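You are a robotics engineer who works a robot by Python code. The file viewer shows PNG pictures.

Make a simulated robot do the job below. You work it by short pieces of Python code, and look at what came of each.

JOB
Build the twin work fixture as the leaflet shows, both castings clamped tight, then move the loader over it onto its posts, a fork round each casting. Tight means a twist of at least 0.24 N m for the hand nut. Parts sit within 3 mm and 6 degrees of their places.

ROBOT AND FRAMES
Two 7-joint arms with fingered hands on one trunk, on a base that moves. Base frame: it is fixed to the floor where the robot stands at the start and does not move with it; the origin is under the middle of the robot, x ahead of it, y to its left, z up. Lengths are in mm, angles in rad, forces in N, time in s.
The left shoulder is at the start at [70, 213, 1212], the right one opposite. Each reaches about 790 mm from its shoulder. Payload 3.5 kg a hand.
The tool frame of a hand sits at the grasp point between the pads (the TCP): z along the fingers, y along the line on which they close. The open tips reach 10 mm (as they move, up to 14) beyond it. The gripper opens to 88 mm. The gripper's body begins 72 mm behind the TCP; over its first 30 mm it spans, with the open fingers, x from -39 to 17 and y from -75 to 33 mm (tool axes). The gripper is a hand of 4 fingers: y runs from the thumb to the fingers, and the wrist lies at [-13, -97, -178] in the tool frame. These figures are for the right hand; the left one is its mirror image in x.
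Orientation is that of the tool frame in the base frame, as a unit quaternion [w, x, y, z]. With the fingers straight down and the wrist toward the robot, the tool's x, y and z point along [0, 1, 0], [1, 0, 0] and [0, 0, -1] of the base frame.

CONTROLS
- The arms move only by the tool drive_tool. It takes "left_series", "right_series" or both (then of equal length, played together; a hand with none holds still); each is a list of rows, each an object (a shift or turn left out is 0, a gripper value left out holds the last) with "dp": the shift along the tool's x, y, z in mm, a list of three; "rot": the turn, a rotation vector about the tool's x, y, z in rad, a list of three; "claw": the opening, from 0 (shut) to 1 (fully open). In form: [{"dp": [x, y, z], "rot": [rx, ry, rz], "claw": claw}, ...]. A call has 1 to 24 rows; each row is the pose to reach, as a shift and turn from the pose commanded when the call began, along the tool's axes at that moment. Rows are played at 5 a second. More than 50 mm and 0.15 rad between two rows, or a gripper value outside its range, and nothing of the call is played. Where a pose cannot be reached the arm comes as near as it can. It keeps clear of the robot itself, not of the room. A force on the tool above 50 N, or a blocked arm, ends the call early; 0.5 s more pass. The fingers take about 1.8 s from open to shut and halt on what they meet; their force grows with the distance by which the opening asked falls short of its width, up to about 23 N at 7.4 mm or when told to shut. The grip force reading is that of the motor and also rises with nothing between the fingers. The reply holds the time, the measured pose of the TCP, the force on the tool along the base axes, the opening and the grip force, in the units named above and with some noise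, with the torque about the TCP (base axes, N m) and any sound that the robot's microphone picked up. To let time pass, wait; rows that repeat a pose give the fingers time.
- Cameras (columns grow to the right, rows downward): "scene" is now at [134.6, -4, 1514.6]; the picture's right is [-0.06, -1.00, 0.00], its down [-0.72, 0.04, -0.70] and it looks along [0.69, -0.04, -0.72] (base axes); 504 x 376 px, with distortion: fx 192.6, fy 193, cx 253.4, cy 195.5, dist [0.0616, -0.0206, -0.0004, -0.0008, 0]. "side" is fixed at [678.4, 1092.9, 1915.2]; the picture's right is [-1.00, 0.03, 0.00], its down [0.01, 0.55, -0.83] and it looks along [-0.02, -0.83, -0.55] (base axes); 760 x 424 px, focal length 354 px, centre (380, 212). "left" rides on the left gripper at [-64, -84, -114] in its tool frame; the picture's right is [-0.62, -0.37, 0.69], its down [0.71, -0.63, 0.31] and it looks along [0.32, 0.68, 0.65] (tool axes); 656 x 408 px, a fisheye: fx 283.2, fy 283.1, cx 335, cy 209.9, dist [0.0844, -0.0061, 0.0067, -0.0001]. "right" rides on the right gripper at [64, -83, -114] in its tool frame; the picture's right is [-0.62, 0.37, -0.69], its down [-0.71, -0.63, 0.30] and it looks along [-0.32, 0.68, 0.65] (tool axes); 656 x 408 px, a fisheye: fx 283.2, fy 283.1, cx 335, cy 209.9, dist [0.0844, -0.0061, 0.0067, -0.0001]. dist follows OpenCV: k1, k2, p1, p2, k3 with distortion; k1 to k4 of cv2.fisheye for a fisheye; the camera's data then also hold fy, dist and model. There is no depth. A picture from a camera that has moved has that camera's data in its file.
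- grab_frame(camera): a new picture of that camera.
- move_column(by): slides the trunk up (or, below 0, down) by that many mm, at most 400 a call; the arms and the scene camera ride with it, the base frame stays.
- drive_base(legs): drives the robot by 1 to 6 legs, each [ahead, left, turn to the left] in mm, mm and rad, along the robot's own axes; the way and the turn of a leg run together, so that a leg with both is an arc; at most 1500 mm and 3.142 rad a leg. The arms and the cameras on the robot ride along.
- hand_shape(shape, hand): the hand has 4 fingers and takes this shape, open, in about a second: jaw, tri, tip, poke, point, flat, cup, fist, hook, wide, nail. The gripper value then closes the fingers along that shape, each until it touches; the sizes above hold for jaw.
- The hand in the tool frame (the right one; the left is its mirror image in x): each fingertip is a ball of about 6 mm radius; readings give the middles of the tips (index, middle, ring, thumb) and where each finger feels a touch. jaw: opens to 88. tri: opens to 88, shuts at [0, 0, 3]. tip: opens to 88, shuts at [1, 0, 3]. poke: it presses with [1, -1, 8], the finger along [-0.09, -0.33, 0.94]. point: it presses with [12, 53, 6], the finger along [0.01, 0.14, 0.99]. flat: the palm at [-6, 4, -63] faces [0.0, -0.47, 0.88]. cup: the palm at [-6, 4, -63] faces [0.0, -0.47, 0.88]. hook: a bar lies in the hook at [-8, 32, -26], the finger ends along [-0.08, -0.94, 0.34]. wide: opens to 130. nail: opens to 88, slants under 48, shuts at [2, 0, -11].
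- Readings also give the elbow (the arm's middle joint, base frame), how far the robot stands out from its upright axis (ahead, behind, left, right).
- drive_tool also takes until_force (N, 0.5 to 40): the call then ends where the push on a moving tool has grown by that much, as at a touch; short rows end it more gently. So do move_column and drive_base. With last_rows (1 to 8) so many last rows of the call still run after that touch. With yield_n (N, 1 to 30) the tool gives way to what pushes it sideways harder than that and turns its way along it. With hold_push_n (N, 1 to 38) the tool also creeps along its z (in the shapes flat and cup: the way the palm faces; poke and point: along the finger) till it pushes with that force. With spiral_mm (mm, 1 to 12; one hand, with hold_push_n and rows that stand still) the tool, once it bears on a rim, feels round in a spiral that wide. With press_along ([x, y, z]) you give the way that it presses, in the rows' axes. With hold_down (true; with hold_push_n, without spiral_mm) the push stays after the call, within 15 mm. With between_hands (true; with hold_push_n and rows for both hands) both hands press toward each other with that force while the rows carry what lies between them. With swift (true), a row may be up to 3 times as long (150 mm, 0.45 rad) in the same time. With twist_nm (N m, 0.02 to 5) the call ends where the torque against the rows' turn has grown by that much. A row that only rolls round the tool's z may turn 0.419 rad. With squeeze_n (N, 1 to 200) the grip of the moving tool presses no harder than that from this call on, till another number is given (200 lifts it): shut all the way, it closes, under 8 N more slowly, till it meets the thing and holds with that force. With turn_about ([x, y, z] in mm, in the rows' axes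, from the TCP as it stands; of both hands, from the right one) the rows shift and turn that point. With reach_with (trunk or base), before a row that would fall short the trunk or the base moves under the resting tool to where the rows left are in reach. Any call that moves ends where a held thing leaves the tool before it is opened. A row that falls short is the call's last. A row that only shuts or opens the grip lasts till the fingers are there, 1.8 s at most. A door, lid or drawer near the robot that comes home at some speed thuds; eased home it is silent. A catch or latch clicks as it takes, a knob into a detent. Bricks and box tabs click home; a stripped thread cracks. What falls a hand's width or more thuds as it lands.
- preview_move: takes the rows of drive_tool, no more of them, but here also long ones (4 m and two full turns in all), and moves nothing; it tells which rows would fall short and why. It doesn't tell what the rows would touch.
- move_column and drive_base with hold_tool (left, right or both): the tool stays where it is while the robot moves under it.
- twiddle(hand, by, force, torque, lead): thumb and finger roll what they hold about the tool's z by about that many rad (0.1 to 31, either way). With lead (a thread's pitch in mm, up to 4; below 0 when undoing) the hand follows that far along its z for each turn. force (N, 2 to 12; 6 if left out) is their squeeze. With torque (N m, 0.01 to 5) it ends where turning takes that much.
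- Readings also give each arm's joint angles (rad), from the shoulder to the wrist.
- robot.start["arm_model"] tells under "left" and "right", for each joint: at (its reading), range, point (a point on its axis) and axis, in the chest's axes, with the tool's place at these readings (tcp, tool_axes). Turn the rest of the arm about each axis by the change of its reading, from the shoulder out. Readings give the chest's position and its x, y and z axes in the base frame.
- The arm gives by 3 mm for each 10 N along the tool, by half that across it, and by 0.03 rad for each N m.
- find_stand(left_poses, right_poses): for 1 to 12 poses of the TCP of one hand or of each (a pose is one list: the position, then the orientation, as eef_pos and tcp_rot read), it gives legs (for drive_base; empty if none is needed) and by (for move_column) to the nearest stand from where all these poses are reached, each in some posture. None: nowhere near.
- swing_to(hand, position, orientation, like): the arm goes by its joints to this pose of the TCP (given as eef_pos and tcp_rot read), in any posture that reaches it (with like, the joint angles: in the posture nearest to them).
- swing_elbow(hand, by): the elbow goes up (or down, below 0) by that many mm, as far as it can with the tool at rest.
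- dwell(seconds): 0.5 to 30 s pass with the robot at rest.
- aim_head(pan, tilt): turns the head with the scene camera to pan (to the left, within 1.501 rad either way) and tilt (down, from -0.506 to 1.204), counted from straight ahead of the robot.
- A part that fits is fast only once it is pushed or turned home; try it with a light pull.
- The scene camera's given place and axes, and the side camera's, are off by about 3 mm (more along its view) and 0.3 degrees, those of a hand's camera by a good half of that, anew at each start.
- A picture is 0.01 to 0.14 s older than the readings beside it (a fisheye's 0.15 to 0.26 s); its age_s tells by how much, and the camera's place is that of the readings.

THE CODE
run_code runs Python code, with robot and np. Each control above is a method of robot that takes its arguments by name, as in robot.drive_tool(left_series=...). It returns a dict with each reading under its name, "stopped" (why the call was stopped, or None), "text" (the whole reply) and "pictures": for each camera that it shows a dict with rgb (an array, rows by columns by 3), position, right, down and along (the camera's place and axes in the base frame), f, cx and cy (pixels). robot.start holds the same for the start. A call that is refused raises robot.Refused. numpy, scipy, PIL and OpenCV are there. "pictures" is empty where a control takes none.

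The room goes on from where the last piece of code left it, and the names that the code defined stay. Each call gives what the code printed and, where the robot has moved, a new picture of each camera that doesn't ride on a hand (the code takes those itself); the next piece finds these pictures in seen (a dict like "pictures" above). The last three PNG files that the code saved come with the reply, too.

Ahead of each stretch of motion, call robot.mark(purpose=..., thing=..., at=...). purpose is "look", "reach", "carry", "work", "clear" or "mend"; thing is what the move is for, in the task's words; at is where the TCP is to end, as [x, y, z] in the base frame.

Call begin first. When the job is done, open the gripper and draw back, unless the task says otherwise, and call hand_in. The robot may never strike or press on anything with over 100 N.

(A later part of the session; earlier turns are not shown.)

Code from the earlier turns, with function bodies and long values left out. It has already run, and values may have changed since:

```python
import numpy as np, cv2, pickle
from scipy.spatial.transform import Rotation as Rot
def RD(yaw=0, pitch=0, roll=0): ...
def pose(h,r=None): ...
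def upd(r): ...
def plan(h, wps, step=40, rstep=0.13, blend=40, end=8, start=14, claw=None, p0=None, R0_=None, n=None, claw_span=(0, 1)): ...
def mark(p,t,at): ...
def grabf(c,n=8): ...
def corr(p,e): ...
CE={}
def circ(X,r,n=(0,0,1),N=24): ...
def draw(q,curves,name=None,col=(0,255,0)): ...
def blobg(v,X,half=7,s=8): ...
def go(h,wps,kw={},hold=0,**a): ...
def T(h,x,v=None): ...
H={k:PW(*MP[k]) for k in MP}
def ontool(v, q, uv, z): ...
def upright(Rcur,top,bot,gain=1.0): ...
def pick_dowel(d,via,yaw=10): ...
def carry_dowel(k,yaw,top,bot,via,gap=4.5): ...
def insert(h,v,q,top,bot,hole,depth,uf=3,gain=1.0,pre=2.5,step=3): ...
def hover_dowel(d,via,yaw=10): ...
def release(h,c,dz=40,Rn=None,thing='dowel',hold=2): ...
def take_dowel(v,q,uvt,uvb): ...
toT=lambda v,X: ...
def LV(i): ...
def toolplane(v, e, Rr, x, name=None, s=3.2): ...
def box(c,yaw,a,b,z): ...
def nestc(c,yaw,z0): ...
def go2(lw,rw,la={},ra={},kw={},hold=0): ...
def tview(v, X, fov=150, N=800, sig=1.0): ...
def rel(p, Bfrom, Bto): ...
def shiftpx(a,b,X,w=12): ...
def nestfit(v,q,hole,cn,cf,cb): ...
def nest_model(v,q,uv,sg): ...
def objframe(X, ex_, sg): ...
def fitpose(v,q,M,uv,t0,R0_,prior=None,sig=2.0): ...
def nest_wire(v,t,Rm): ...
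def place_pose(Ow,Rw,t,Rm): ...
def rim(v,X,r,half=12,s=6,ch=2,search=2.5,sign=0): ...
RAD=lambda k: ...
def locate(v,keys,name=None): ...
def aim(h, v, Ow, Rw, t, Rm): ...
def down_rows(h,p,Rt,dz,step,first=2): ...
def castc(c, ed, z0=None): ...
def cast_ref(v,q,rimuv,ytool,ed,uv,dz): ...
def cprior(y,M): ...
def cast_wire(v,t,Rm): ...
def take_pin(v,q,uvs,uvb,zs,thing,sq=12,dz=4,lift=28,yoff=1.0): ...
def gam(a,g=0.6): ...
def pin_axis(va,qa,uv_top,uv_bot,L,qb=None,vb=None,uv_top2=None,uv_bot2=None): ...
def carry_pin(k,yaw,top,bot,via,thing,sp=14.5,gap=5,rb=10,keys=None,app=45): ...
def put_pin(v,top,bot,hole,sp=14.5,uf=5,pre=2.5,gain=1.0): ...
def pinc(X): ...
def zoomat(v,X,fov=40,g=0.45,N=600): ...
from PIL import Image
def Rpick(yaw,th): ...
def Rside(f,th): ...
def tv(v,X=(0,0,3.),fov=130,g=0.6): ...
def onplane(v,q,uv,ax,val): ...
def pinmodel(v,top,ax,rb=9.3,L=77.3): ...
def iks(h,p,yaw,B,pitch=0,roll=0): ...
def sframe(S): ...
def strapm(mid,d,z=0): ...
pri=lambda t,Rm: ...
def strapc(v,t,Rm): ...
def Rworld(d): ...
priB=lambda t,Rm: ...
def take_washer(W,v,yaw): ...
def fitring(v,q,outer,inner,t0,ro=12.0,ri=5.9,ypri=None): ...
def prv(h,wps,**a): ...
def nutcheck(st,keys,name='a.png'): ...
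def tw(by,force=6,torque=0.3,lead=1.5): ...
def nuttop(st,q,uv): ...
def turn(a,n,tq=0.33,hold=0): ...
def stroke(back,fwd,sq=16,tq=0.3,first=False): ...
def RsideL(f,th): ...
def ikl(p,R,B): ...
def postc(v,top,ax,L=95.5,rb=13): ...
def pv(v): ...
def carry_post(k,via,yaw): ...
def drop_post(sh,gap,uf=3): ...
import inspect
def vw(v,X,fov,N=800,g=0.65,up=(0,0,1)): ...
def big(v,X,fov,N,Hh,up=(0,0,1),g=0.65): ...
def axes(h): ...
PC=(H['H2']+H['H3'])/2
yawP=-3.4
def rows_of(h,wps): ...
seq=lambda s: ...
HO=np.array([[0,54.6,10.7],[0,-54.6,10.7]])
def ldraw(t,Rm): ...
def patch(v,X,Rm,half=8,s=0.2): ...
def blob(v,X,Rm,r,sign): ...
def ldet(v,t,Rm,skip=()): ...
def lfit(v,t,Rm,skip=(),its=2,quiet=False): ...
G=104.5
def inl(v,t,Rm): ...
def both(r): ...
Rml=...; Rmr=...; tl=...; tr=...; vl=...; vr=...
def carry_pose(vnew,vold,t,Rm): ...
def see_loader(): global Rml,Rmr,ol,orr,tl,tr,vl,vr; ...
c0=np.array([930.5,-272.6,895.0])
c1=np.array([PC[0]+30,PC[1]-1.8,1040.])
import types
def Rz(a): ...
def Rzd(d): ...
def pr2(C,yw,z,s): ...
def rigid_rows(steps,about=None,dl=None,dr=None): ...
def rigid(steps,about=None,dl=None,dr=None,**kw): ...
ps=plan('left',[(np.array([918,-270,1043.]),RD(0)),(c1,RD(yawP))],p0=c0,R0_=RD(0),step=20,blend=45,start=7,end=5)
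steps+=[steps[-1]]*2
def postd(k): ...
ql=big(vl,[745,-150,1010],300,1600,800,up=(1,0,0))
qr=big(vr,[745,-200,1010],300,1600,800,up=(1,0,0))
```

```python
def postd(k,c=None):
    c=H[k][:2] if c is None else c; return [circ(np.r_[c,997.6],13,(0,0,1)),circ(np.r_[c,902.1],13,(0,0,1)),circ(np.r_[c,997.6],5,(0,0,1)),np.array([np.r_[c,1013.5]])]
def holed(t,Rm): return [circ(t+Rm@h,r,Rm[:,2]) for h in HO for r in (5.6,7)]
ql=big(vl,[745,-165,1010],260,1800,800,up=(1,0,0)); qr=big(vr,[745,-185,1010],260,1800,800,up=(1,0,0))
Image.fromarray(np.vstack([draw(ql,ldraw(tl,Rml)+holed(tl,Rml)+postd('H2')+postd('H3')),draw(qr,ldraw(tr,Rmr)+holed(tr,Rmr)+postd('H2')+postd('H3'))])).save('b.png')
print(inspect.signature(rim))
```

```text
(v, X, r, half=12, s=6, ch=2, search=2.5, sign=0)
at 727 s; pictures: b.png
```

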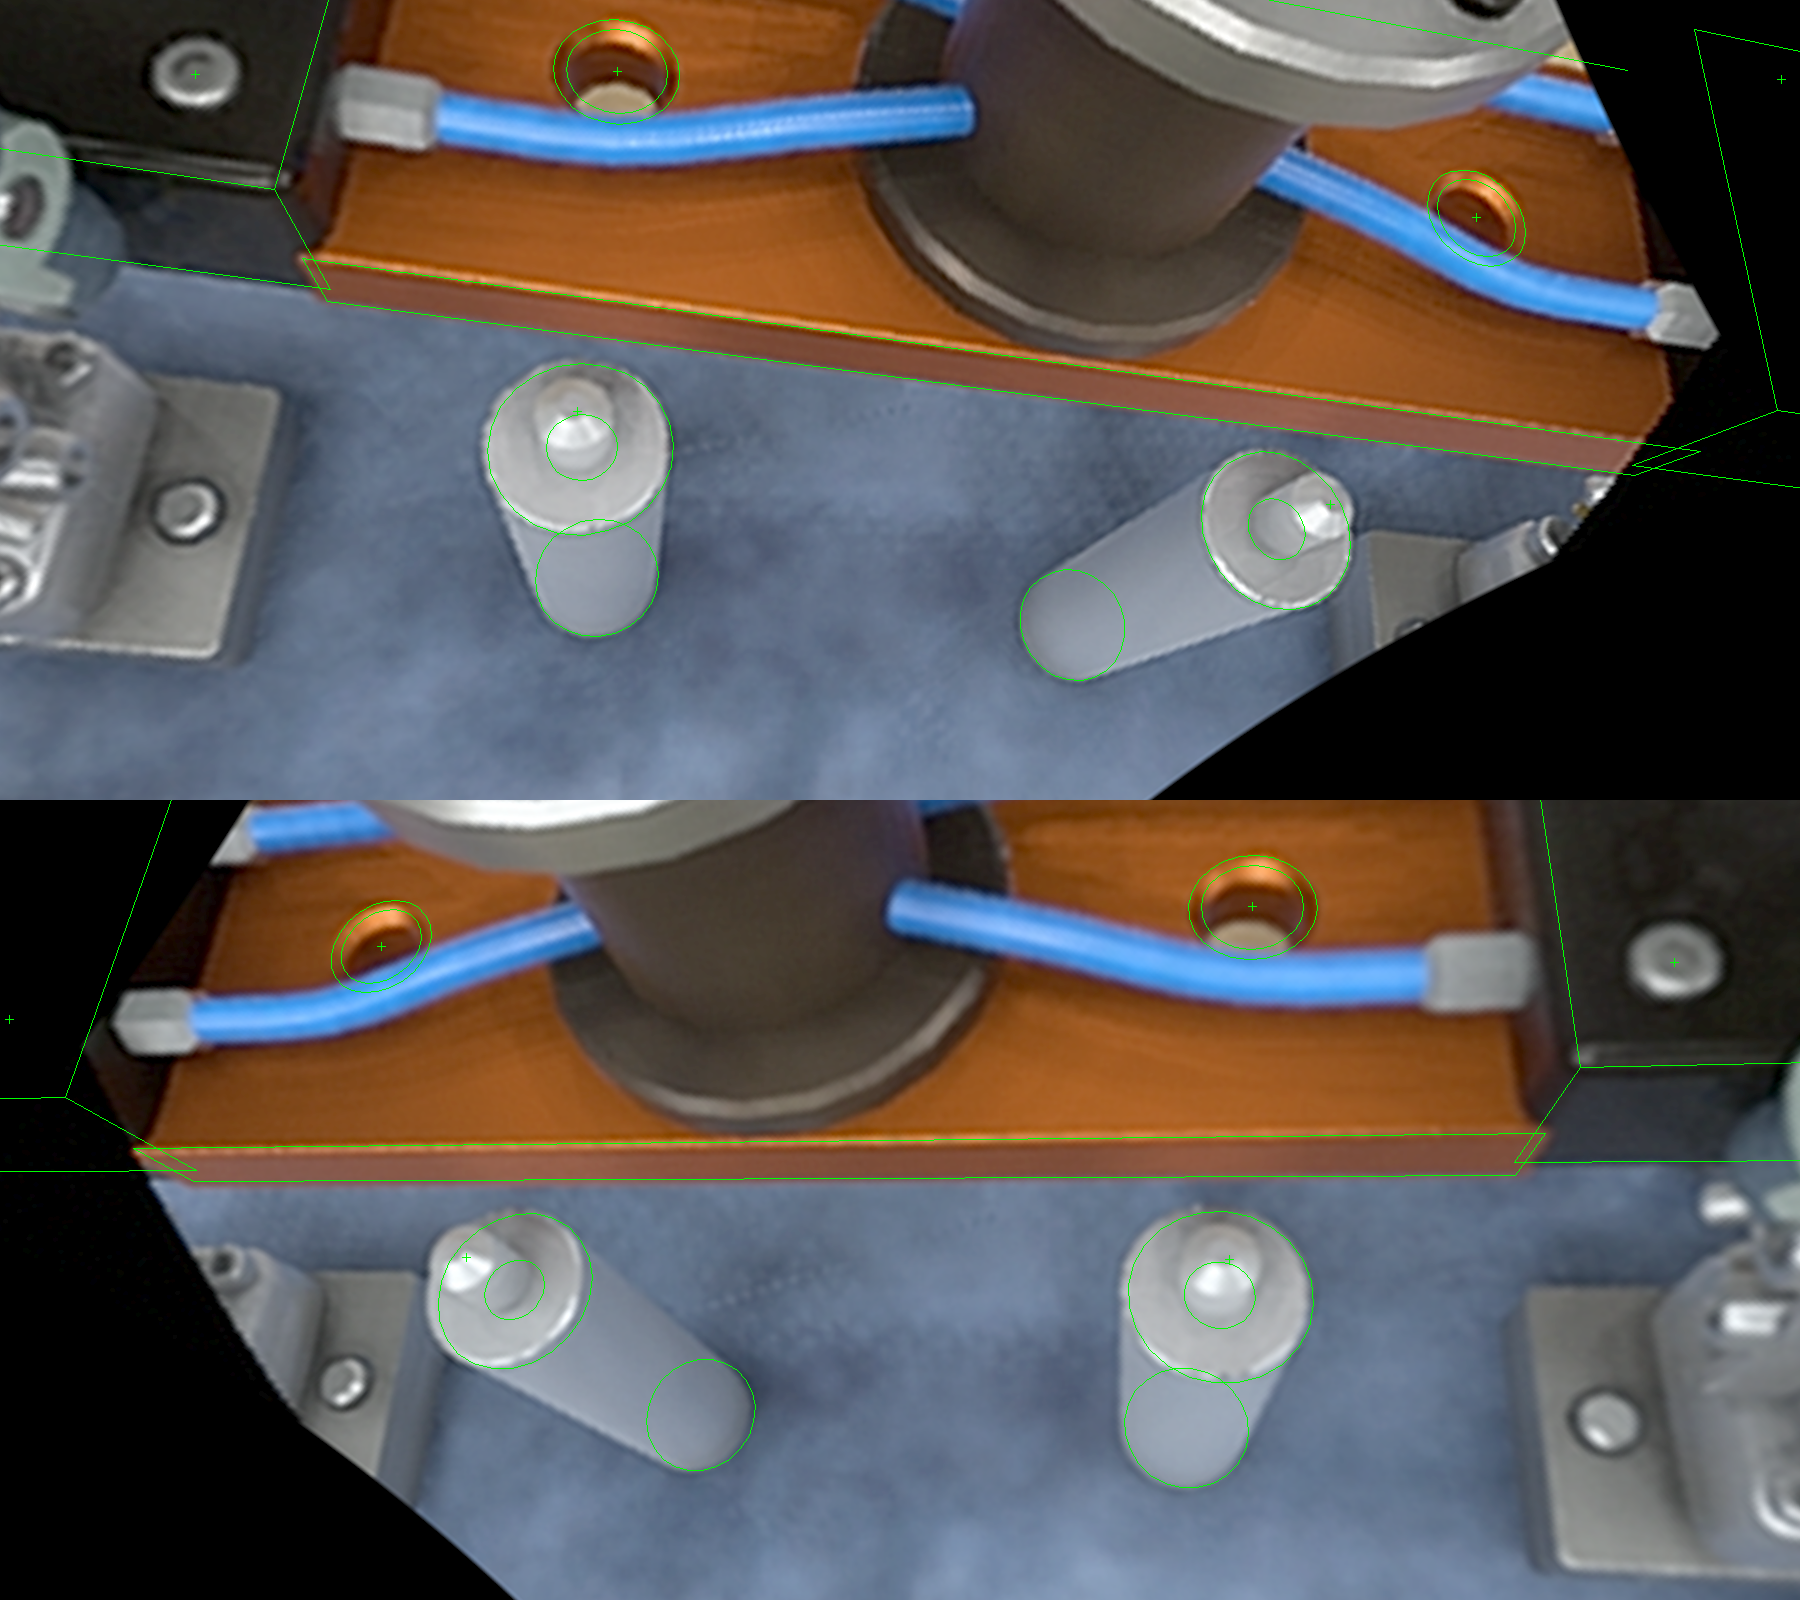

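```python
mark('carry','loader',pr2(PC,yawP,1013,1)[0].tolist())
st=[(-5,0.6,0),(-14,1.6,-1),(-22.5,2.6,-4),(-27.5,3.2,-9),(-28.85,3.35,-15),(-28.85,3.35,-19),(-28.85,3.35,-19),(-28.85,3.35,-19)]
r=rigid([(s,0.1*min(1,(i+1)/5)) for i,s in enumerate(st)],dl=[0,0,1.3],dr=[0,0,-1.3])
see_loader()
Image.fromarray(np.hstack([gam(vl['rgb'],0.7),gam(vr['rgb'],0.7)])).save('a.png')
ql=big(vl,[725,-125,990],300,1800,800,up=(1,0,0)); qr=big(vr,[720,-225,990],300,1800,800,up=(1,0,0))
Image.fromarray(np.vstack([draw(ql,ldraw(tl,Rml)+holed(tl,Rml)+postd('H2')+postd('H3')),draw(qr,ldraw(tr,Rmr)+holed(tr,Rmr)+postd('H2')+postd('H3'))])).save('b.png')
```

```text
left F [0.5, 0.4, -7.5] M [-0.02, 0.02, -0.05] w 43.8 gf 23.2 touch [[-8.3, 28.1, 3.6], [7.4, 28.2, 3.7], None, [-1.5, -28.6, 3.1]] pos [743.6, -69.2, 1037.9]
   right F [0.6, -1.5, -8.5] M [-0.02, 0.0, 0.01] w 45.3 gf 23.3 touch [[6.5, 28.7, 4.1], [-7.1, 29.2, 3.1], None, [-0.6, -26.7, 3.3]] pos [731.6, -277.8, 1034.7]
  t 728.6 stopped None
n 6 rms px 0.17 t [ 736.6  -174.95 1019.66] rot deg [ 0.62  0.3  -3.27]
n 7 rms px 0.69 t [ 737.64 -174.87 1020.91] rot deg [ 0.3   0.15 -3.8 ]
TCP in loader [  0.85 106.17  17.11] [-0.62 -0.03 -0.17]
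TCP in loader [   0.76 -103.03   14.31] [-0.45  0.29  0.31]
at 729 s; pictures: scene, side, a.png, b.png
```

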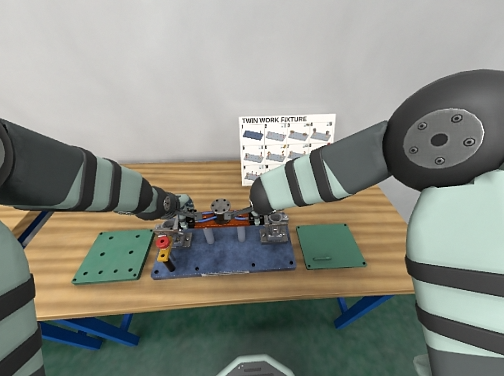

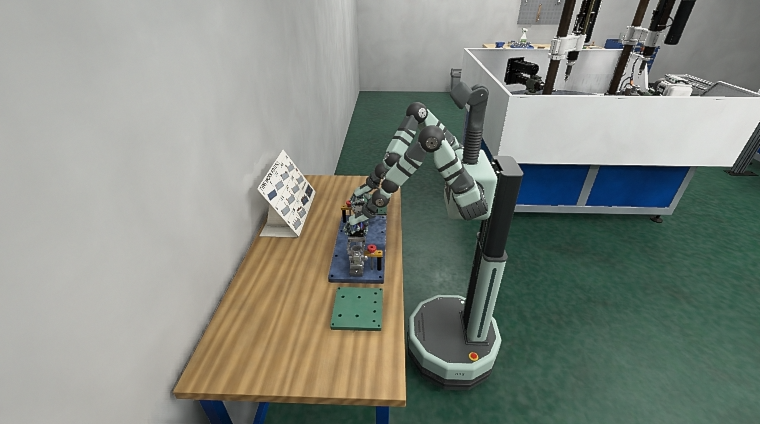

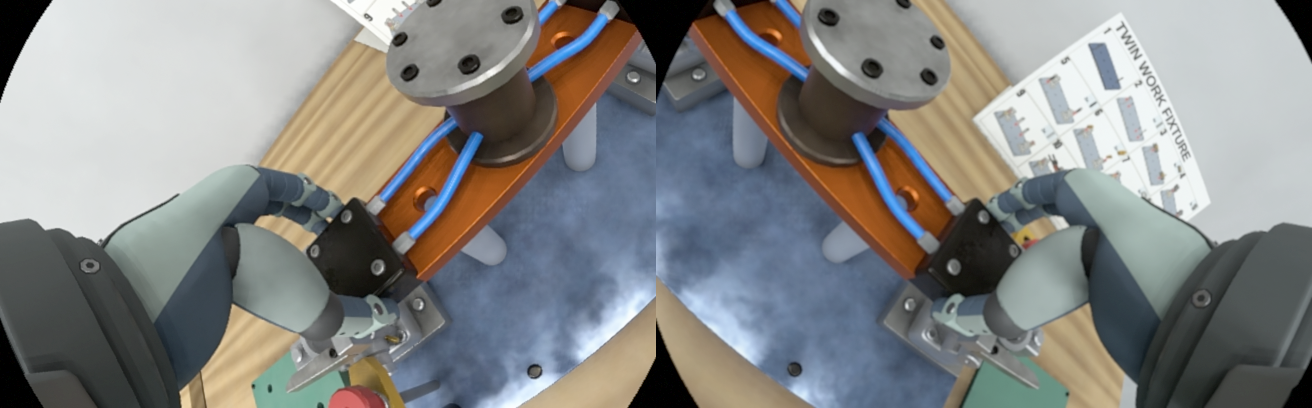

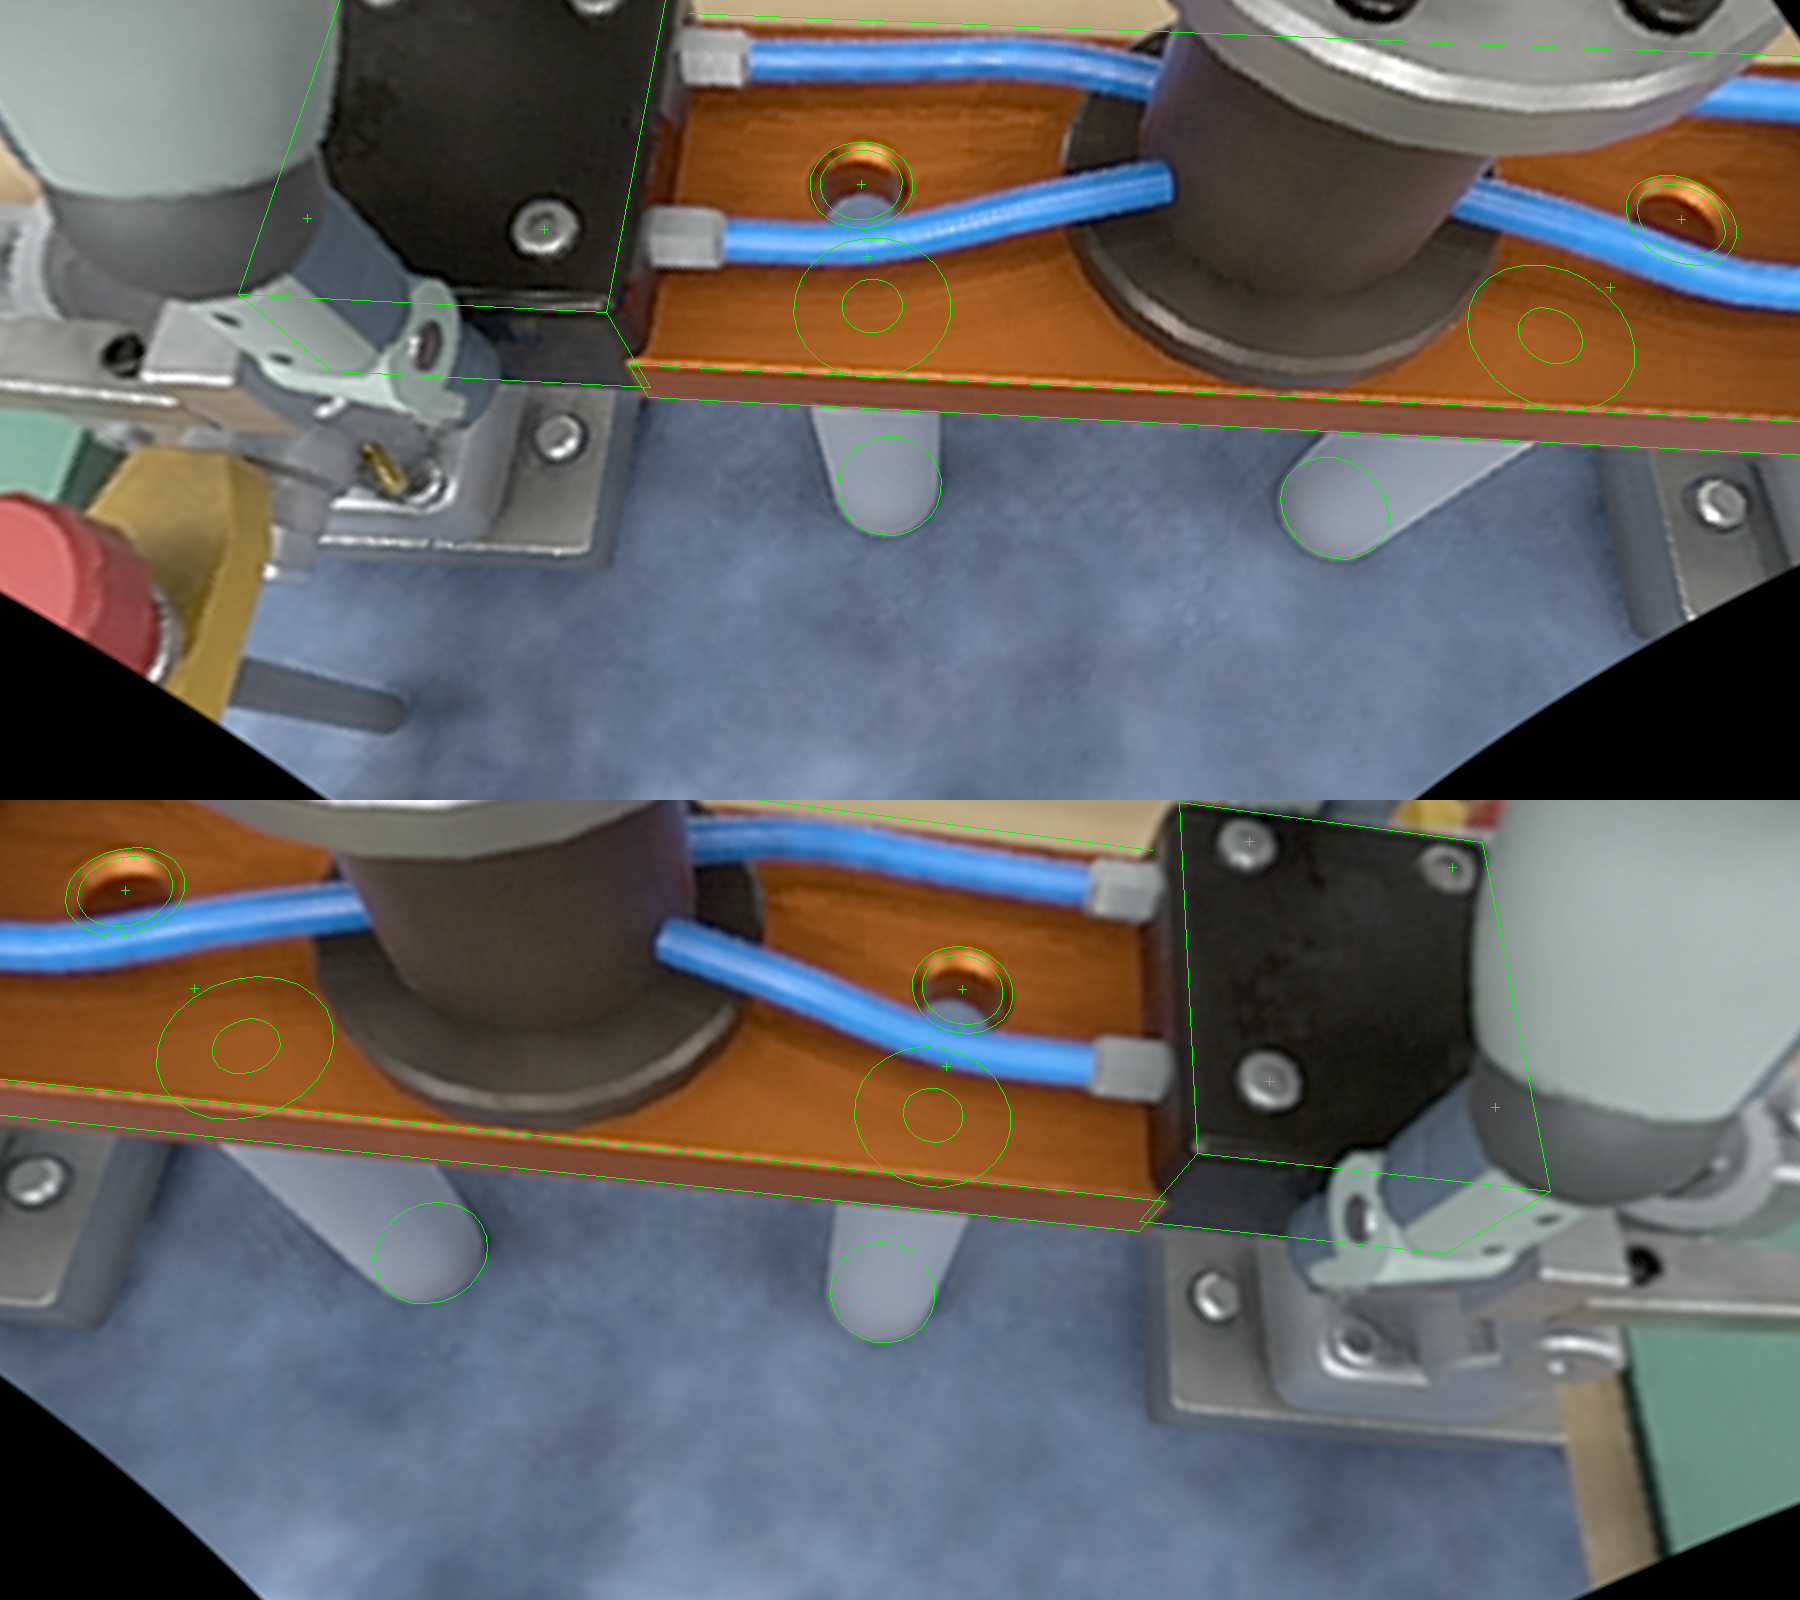

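```python
zs=[-1.5,-3.5,-6,-8.5,-11,-13.5,-16,-18.5,-21,-23,-25,-27]
st=[((-1.3*min(1,(i+1)/2),-0.1,z),0) for i,z in enumerate(zs)]
r=rigid(st,dl=[0,0,-0.7],dr=[0,0,0.7],until_force=4.5)
print(r['text'][-300:])
see_loader()
ql=big(vl,[725,-125,990],300,1800,800,up=(1,0,0)); qr=big(vr,[720,-225,990],300,1800,800,up=(1,0,0))
Image.fromarray(np.vstack([ql['rgb'],qr['rgb']])).save('b.png')
```

```text
left F [0.6, 1.6, -7.8] M [0.02, -0.03, -0.06] w 43.8 gf 23.3 touch [[-8.4, 27.8, 3.5], [6.7, 27.7, 3.4], None, [-0.5, -29.0, 3.3]] pos [741.4, -68.8, 1030.2]
   right F [0.3, -0.2, -5.0] M [-0.01, -0.01, -0.07] w 45.3 gf 22.8 touch [[7.8, 29.1, 3.9], [-7.0, 28.6, 2.8], None, [-1.4, -27.2, 2.6]] pos [729.0, -277.8, 1026.6]
  t 730.3 stopped stopped in row 6 (right hand): the force on the tool changed by as much as was asked; the commanded pose now lies on the row's line, as far along as the tool got
-216.8, 1213.2]
chest axes: [[0.9982, -0.0594, -0.0048], [0.0594, 0.9982, -0.0008], [0.0048, 0.0005, 1.0]]
head pan, tilt: [-0.061, 0.798]
stopped in row 6 (right hand): the force on the tool changed by as much as was asked; the commanded pose now lies on the row's line, as far along as the tool got
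n 6 rms px 0.2 t [ 734.48 -174.65 1013.14] rot deg [-0.18  0.27 -3.21]
n 7 rms px 1.07 t [ 734.92 -174.93 1011.96] rot deg [-0.46  0.01 -3.6 ]
TCP in loader [  0.9  106.02  17.41] [ 0.09  0.07 -0.23]
TCP in loader [   0.55 -103.15   13.81] [0.3  0.34 0.17]
at 730 s; pictures: scene, side, b.png
```

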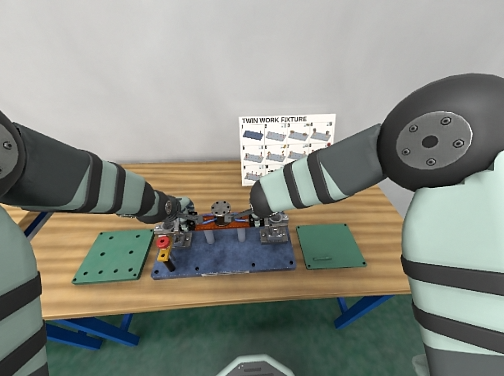

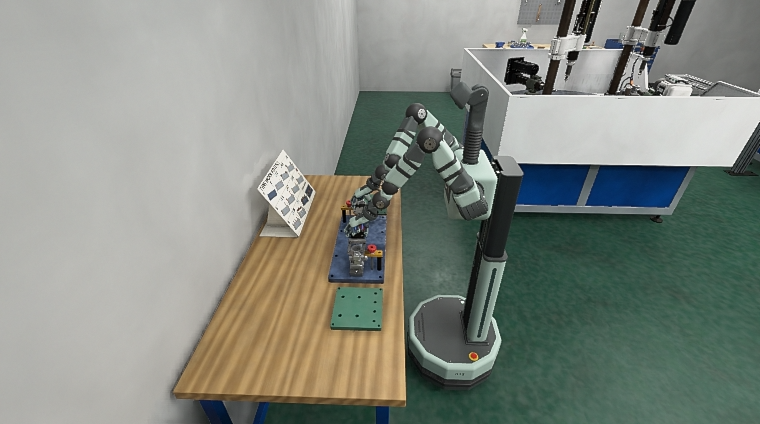

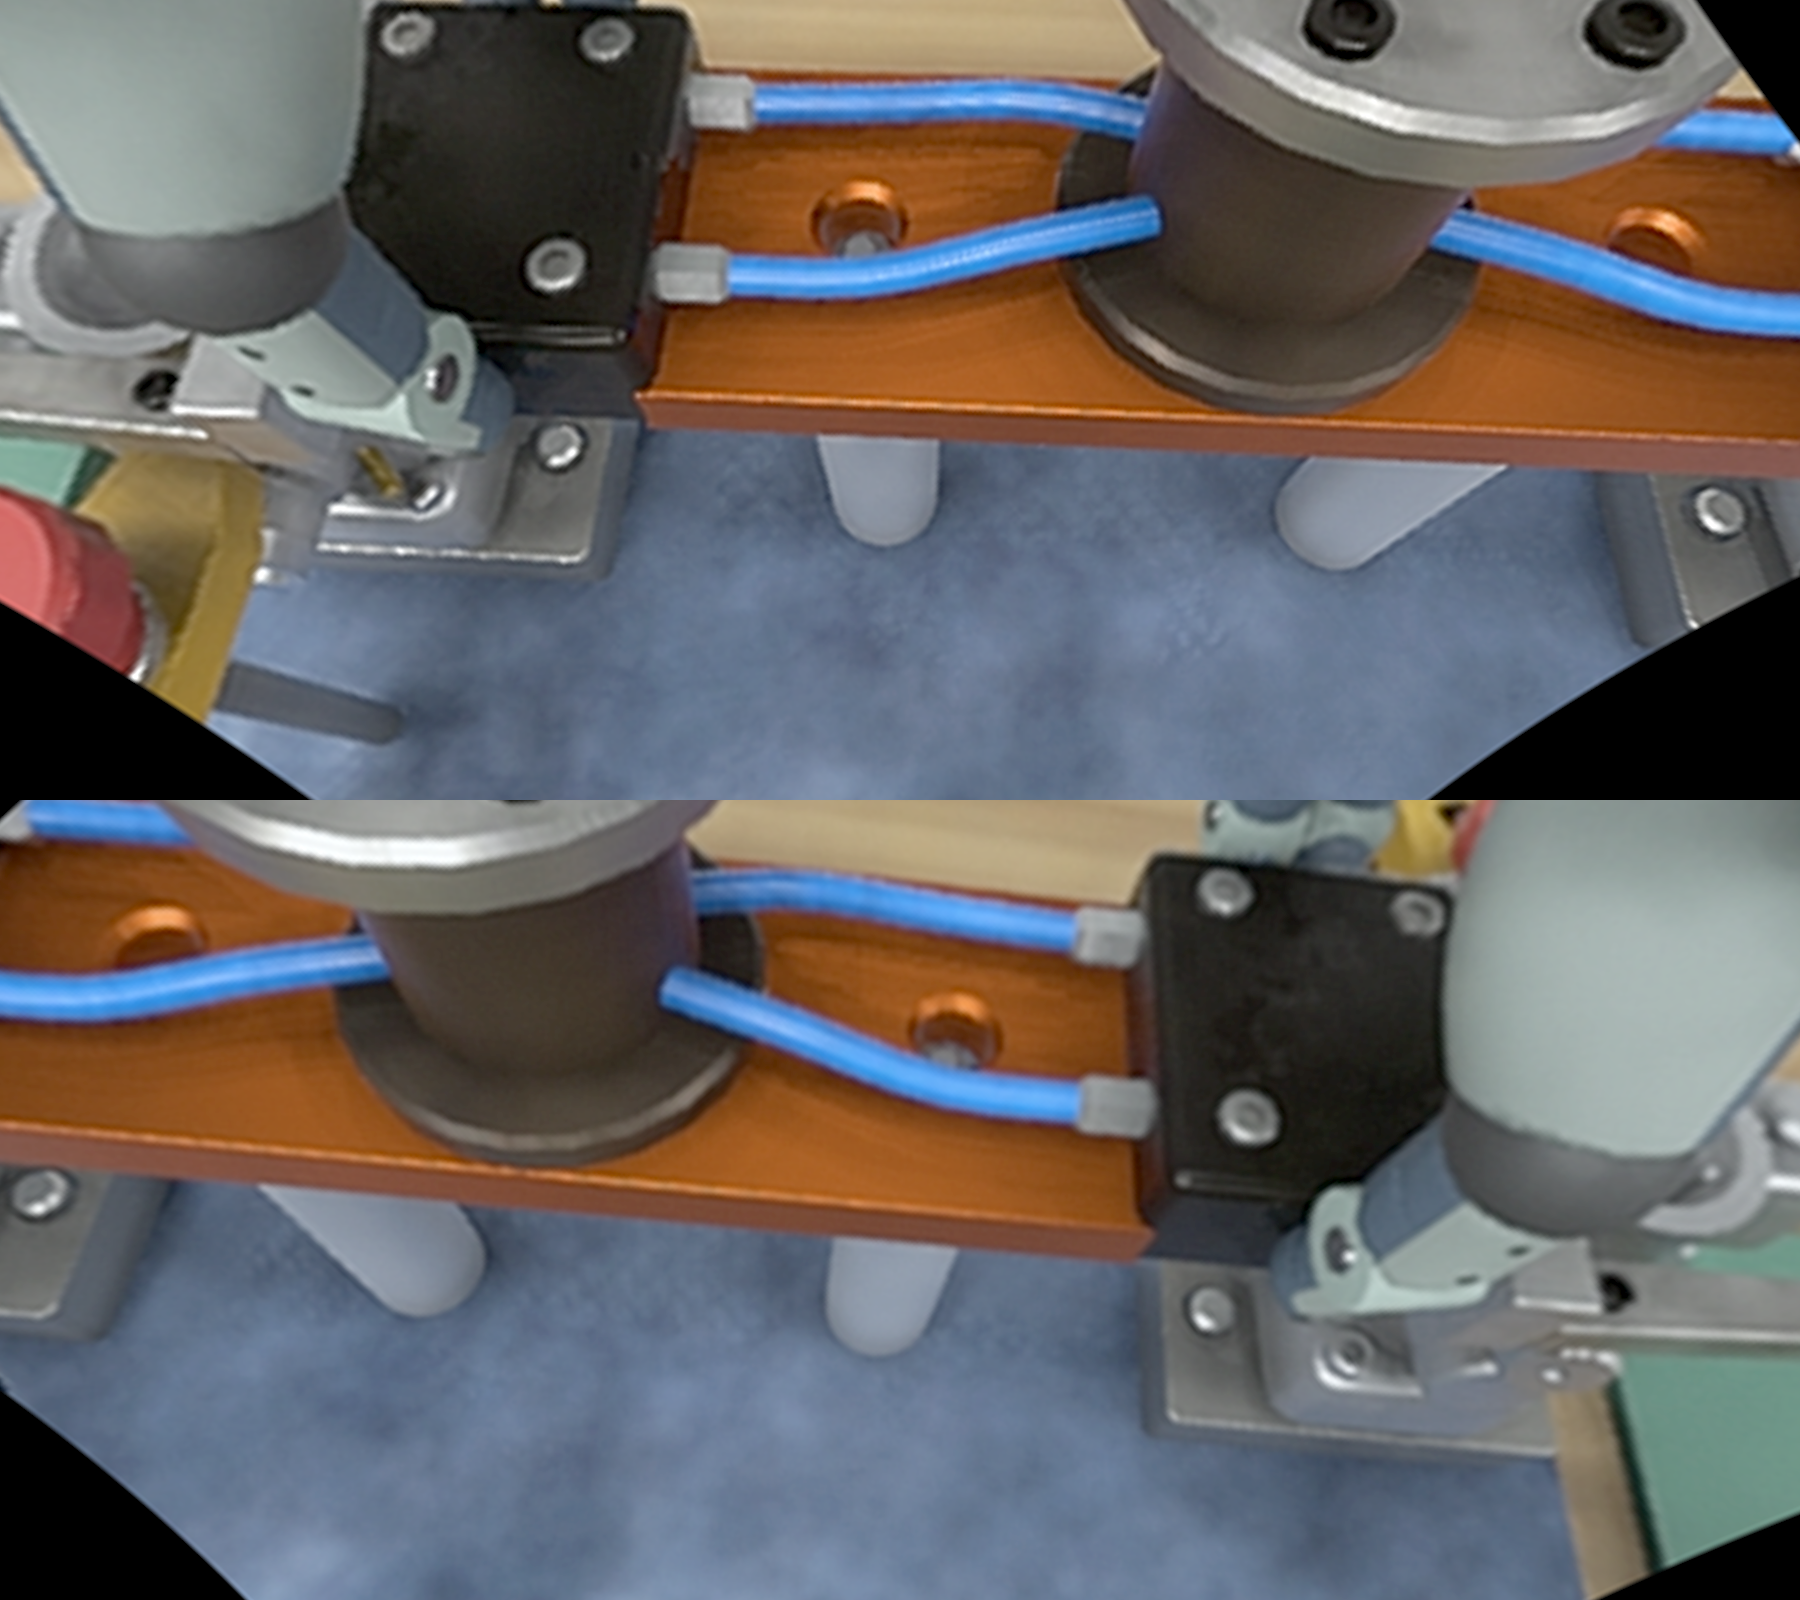

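```python
def forkd(t,Rm):
    f=lambda P:(np.array(P,float)@Rm.T+t); cs=[]
    for s in (1,-1):
        for z in (0,14): cs.append(f([[-36,s*126,z],[36,s*126,z],[36,s*140,z],[-36,s*140,z],[-36,s*126,z]]))
        for sx in (1,-1):
            for z in (0,9): cs.append(f([[sx*26,s*140,z],[sx*26,s*190,z],[sx*33,s*199,z],[sx*35,s*199,z],[sx*35,s*140,z],[sx*26,s*140,z]]))
    return cs
SLp=np.array([745.5,-7.2,1012]); SRp=np.array([725.5,-343.1,1012])
bar=[circ(SLp,22,(0,0,1)),circ(SRp,22,(0,0,1))]
q1=vw(vl,SLp+[-10,0,0],130,900,up=(1,0,0)); q2=vw(vr,SRp+[-10,0,0],130,900,up=(1,0,0))
Image.fromarray(np.vstack([np.hstack([q1['rgb'],q2['rgb']]),np.hstack([draw(q1,bar+forkd(tl,Rml)),draw(q2,bar+forkd(tr,Rmr))])])).save('a.png')
q3=vw(vl,np.r_[H['H2'][:2],1018],36,800,up=(1,0,0)); q4=vw(vr,np.r_[H['H3'][:2],1018],36,800,up=(1,0,0))
def tipd(k): 
    c=H[k][:2]; return [circ(np.r_[c,1008.5],5,(0,0,1)),circ(np.r_[c,1013.5],2,(0,0,1))]
def holeb(t,Rm): return [circ(t+Rm@(h*[1,1,0]),5.6,Rm[:,2]) for h in HO]+[circ(t+Rm@h,7,Rm[:,2]) for h in HO]
Image.fromarray(np.vstack([np.hstack([q3['rgb'],q4['rgb']]),np.hstack([draw(q3,tipd('H2')+holeb(tl,Rml)),draw(q4,tipd('H3')+holeb(tr,Rmr))])])).save('b.png')
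sc=corr(grabf('scene',8),CE['scene']); sd=corr(grabf('side',8),CE['side'])
Image.fromarray(np.hstack([vw(sc,[730,-320,1010],200,800)['rgb'],vw(sd,[735,-100,1010],350,800)['rgb']])).save('c.png')
```

```text
at 730 s; pictures: a.png, b.png, c.png
```

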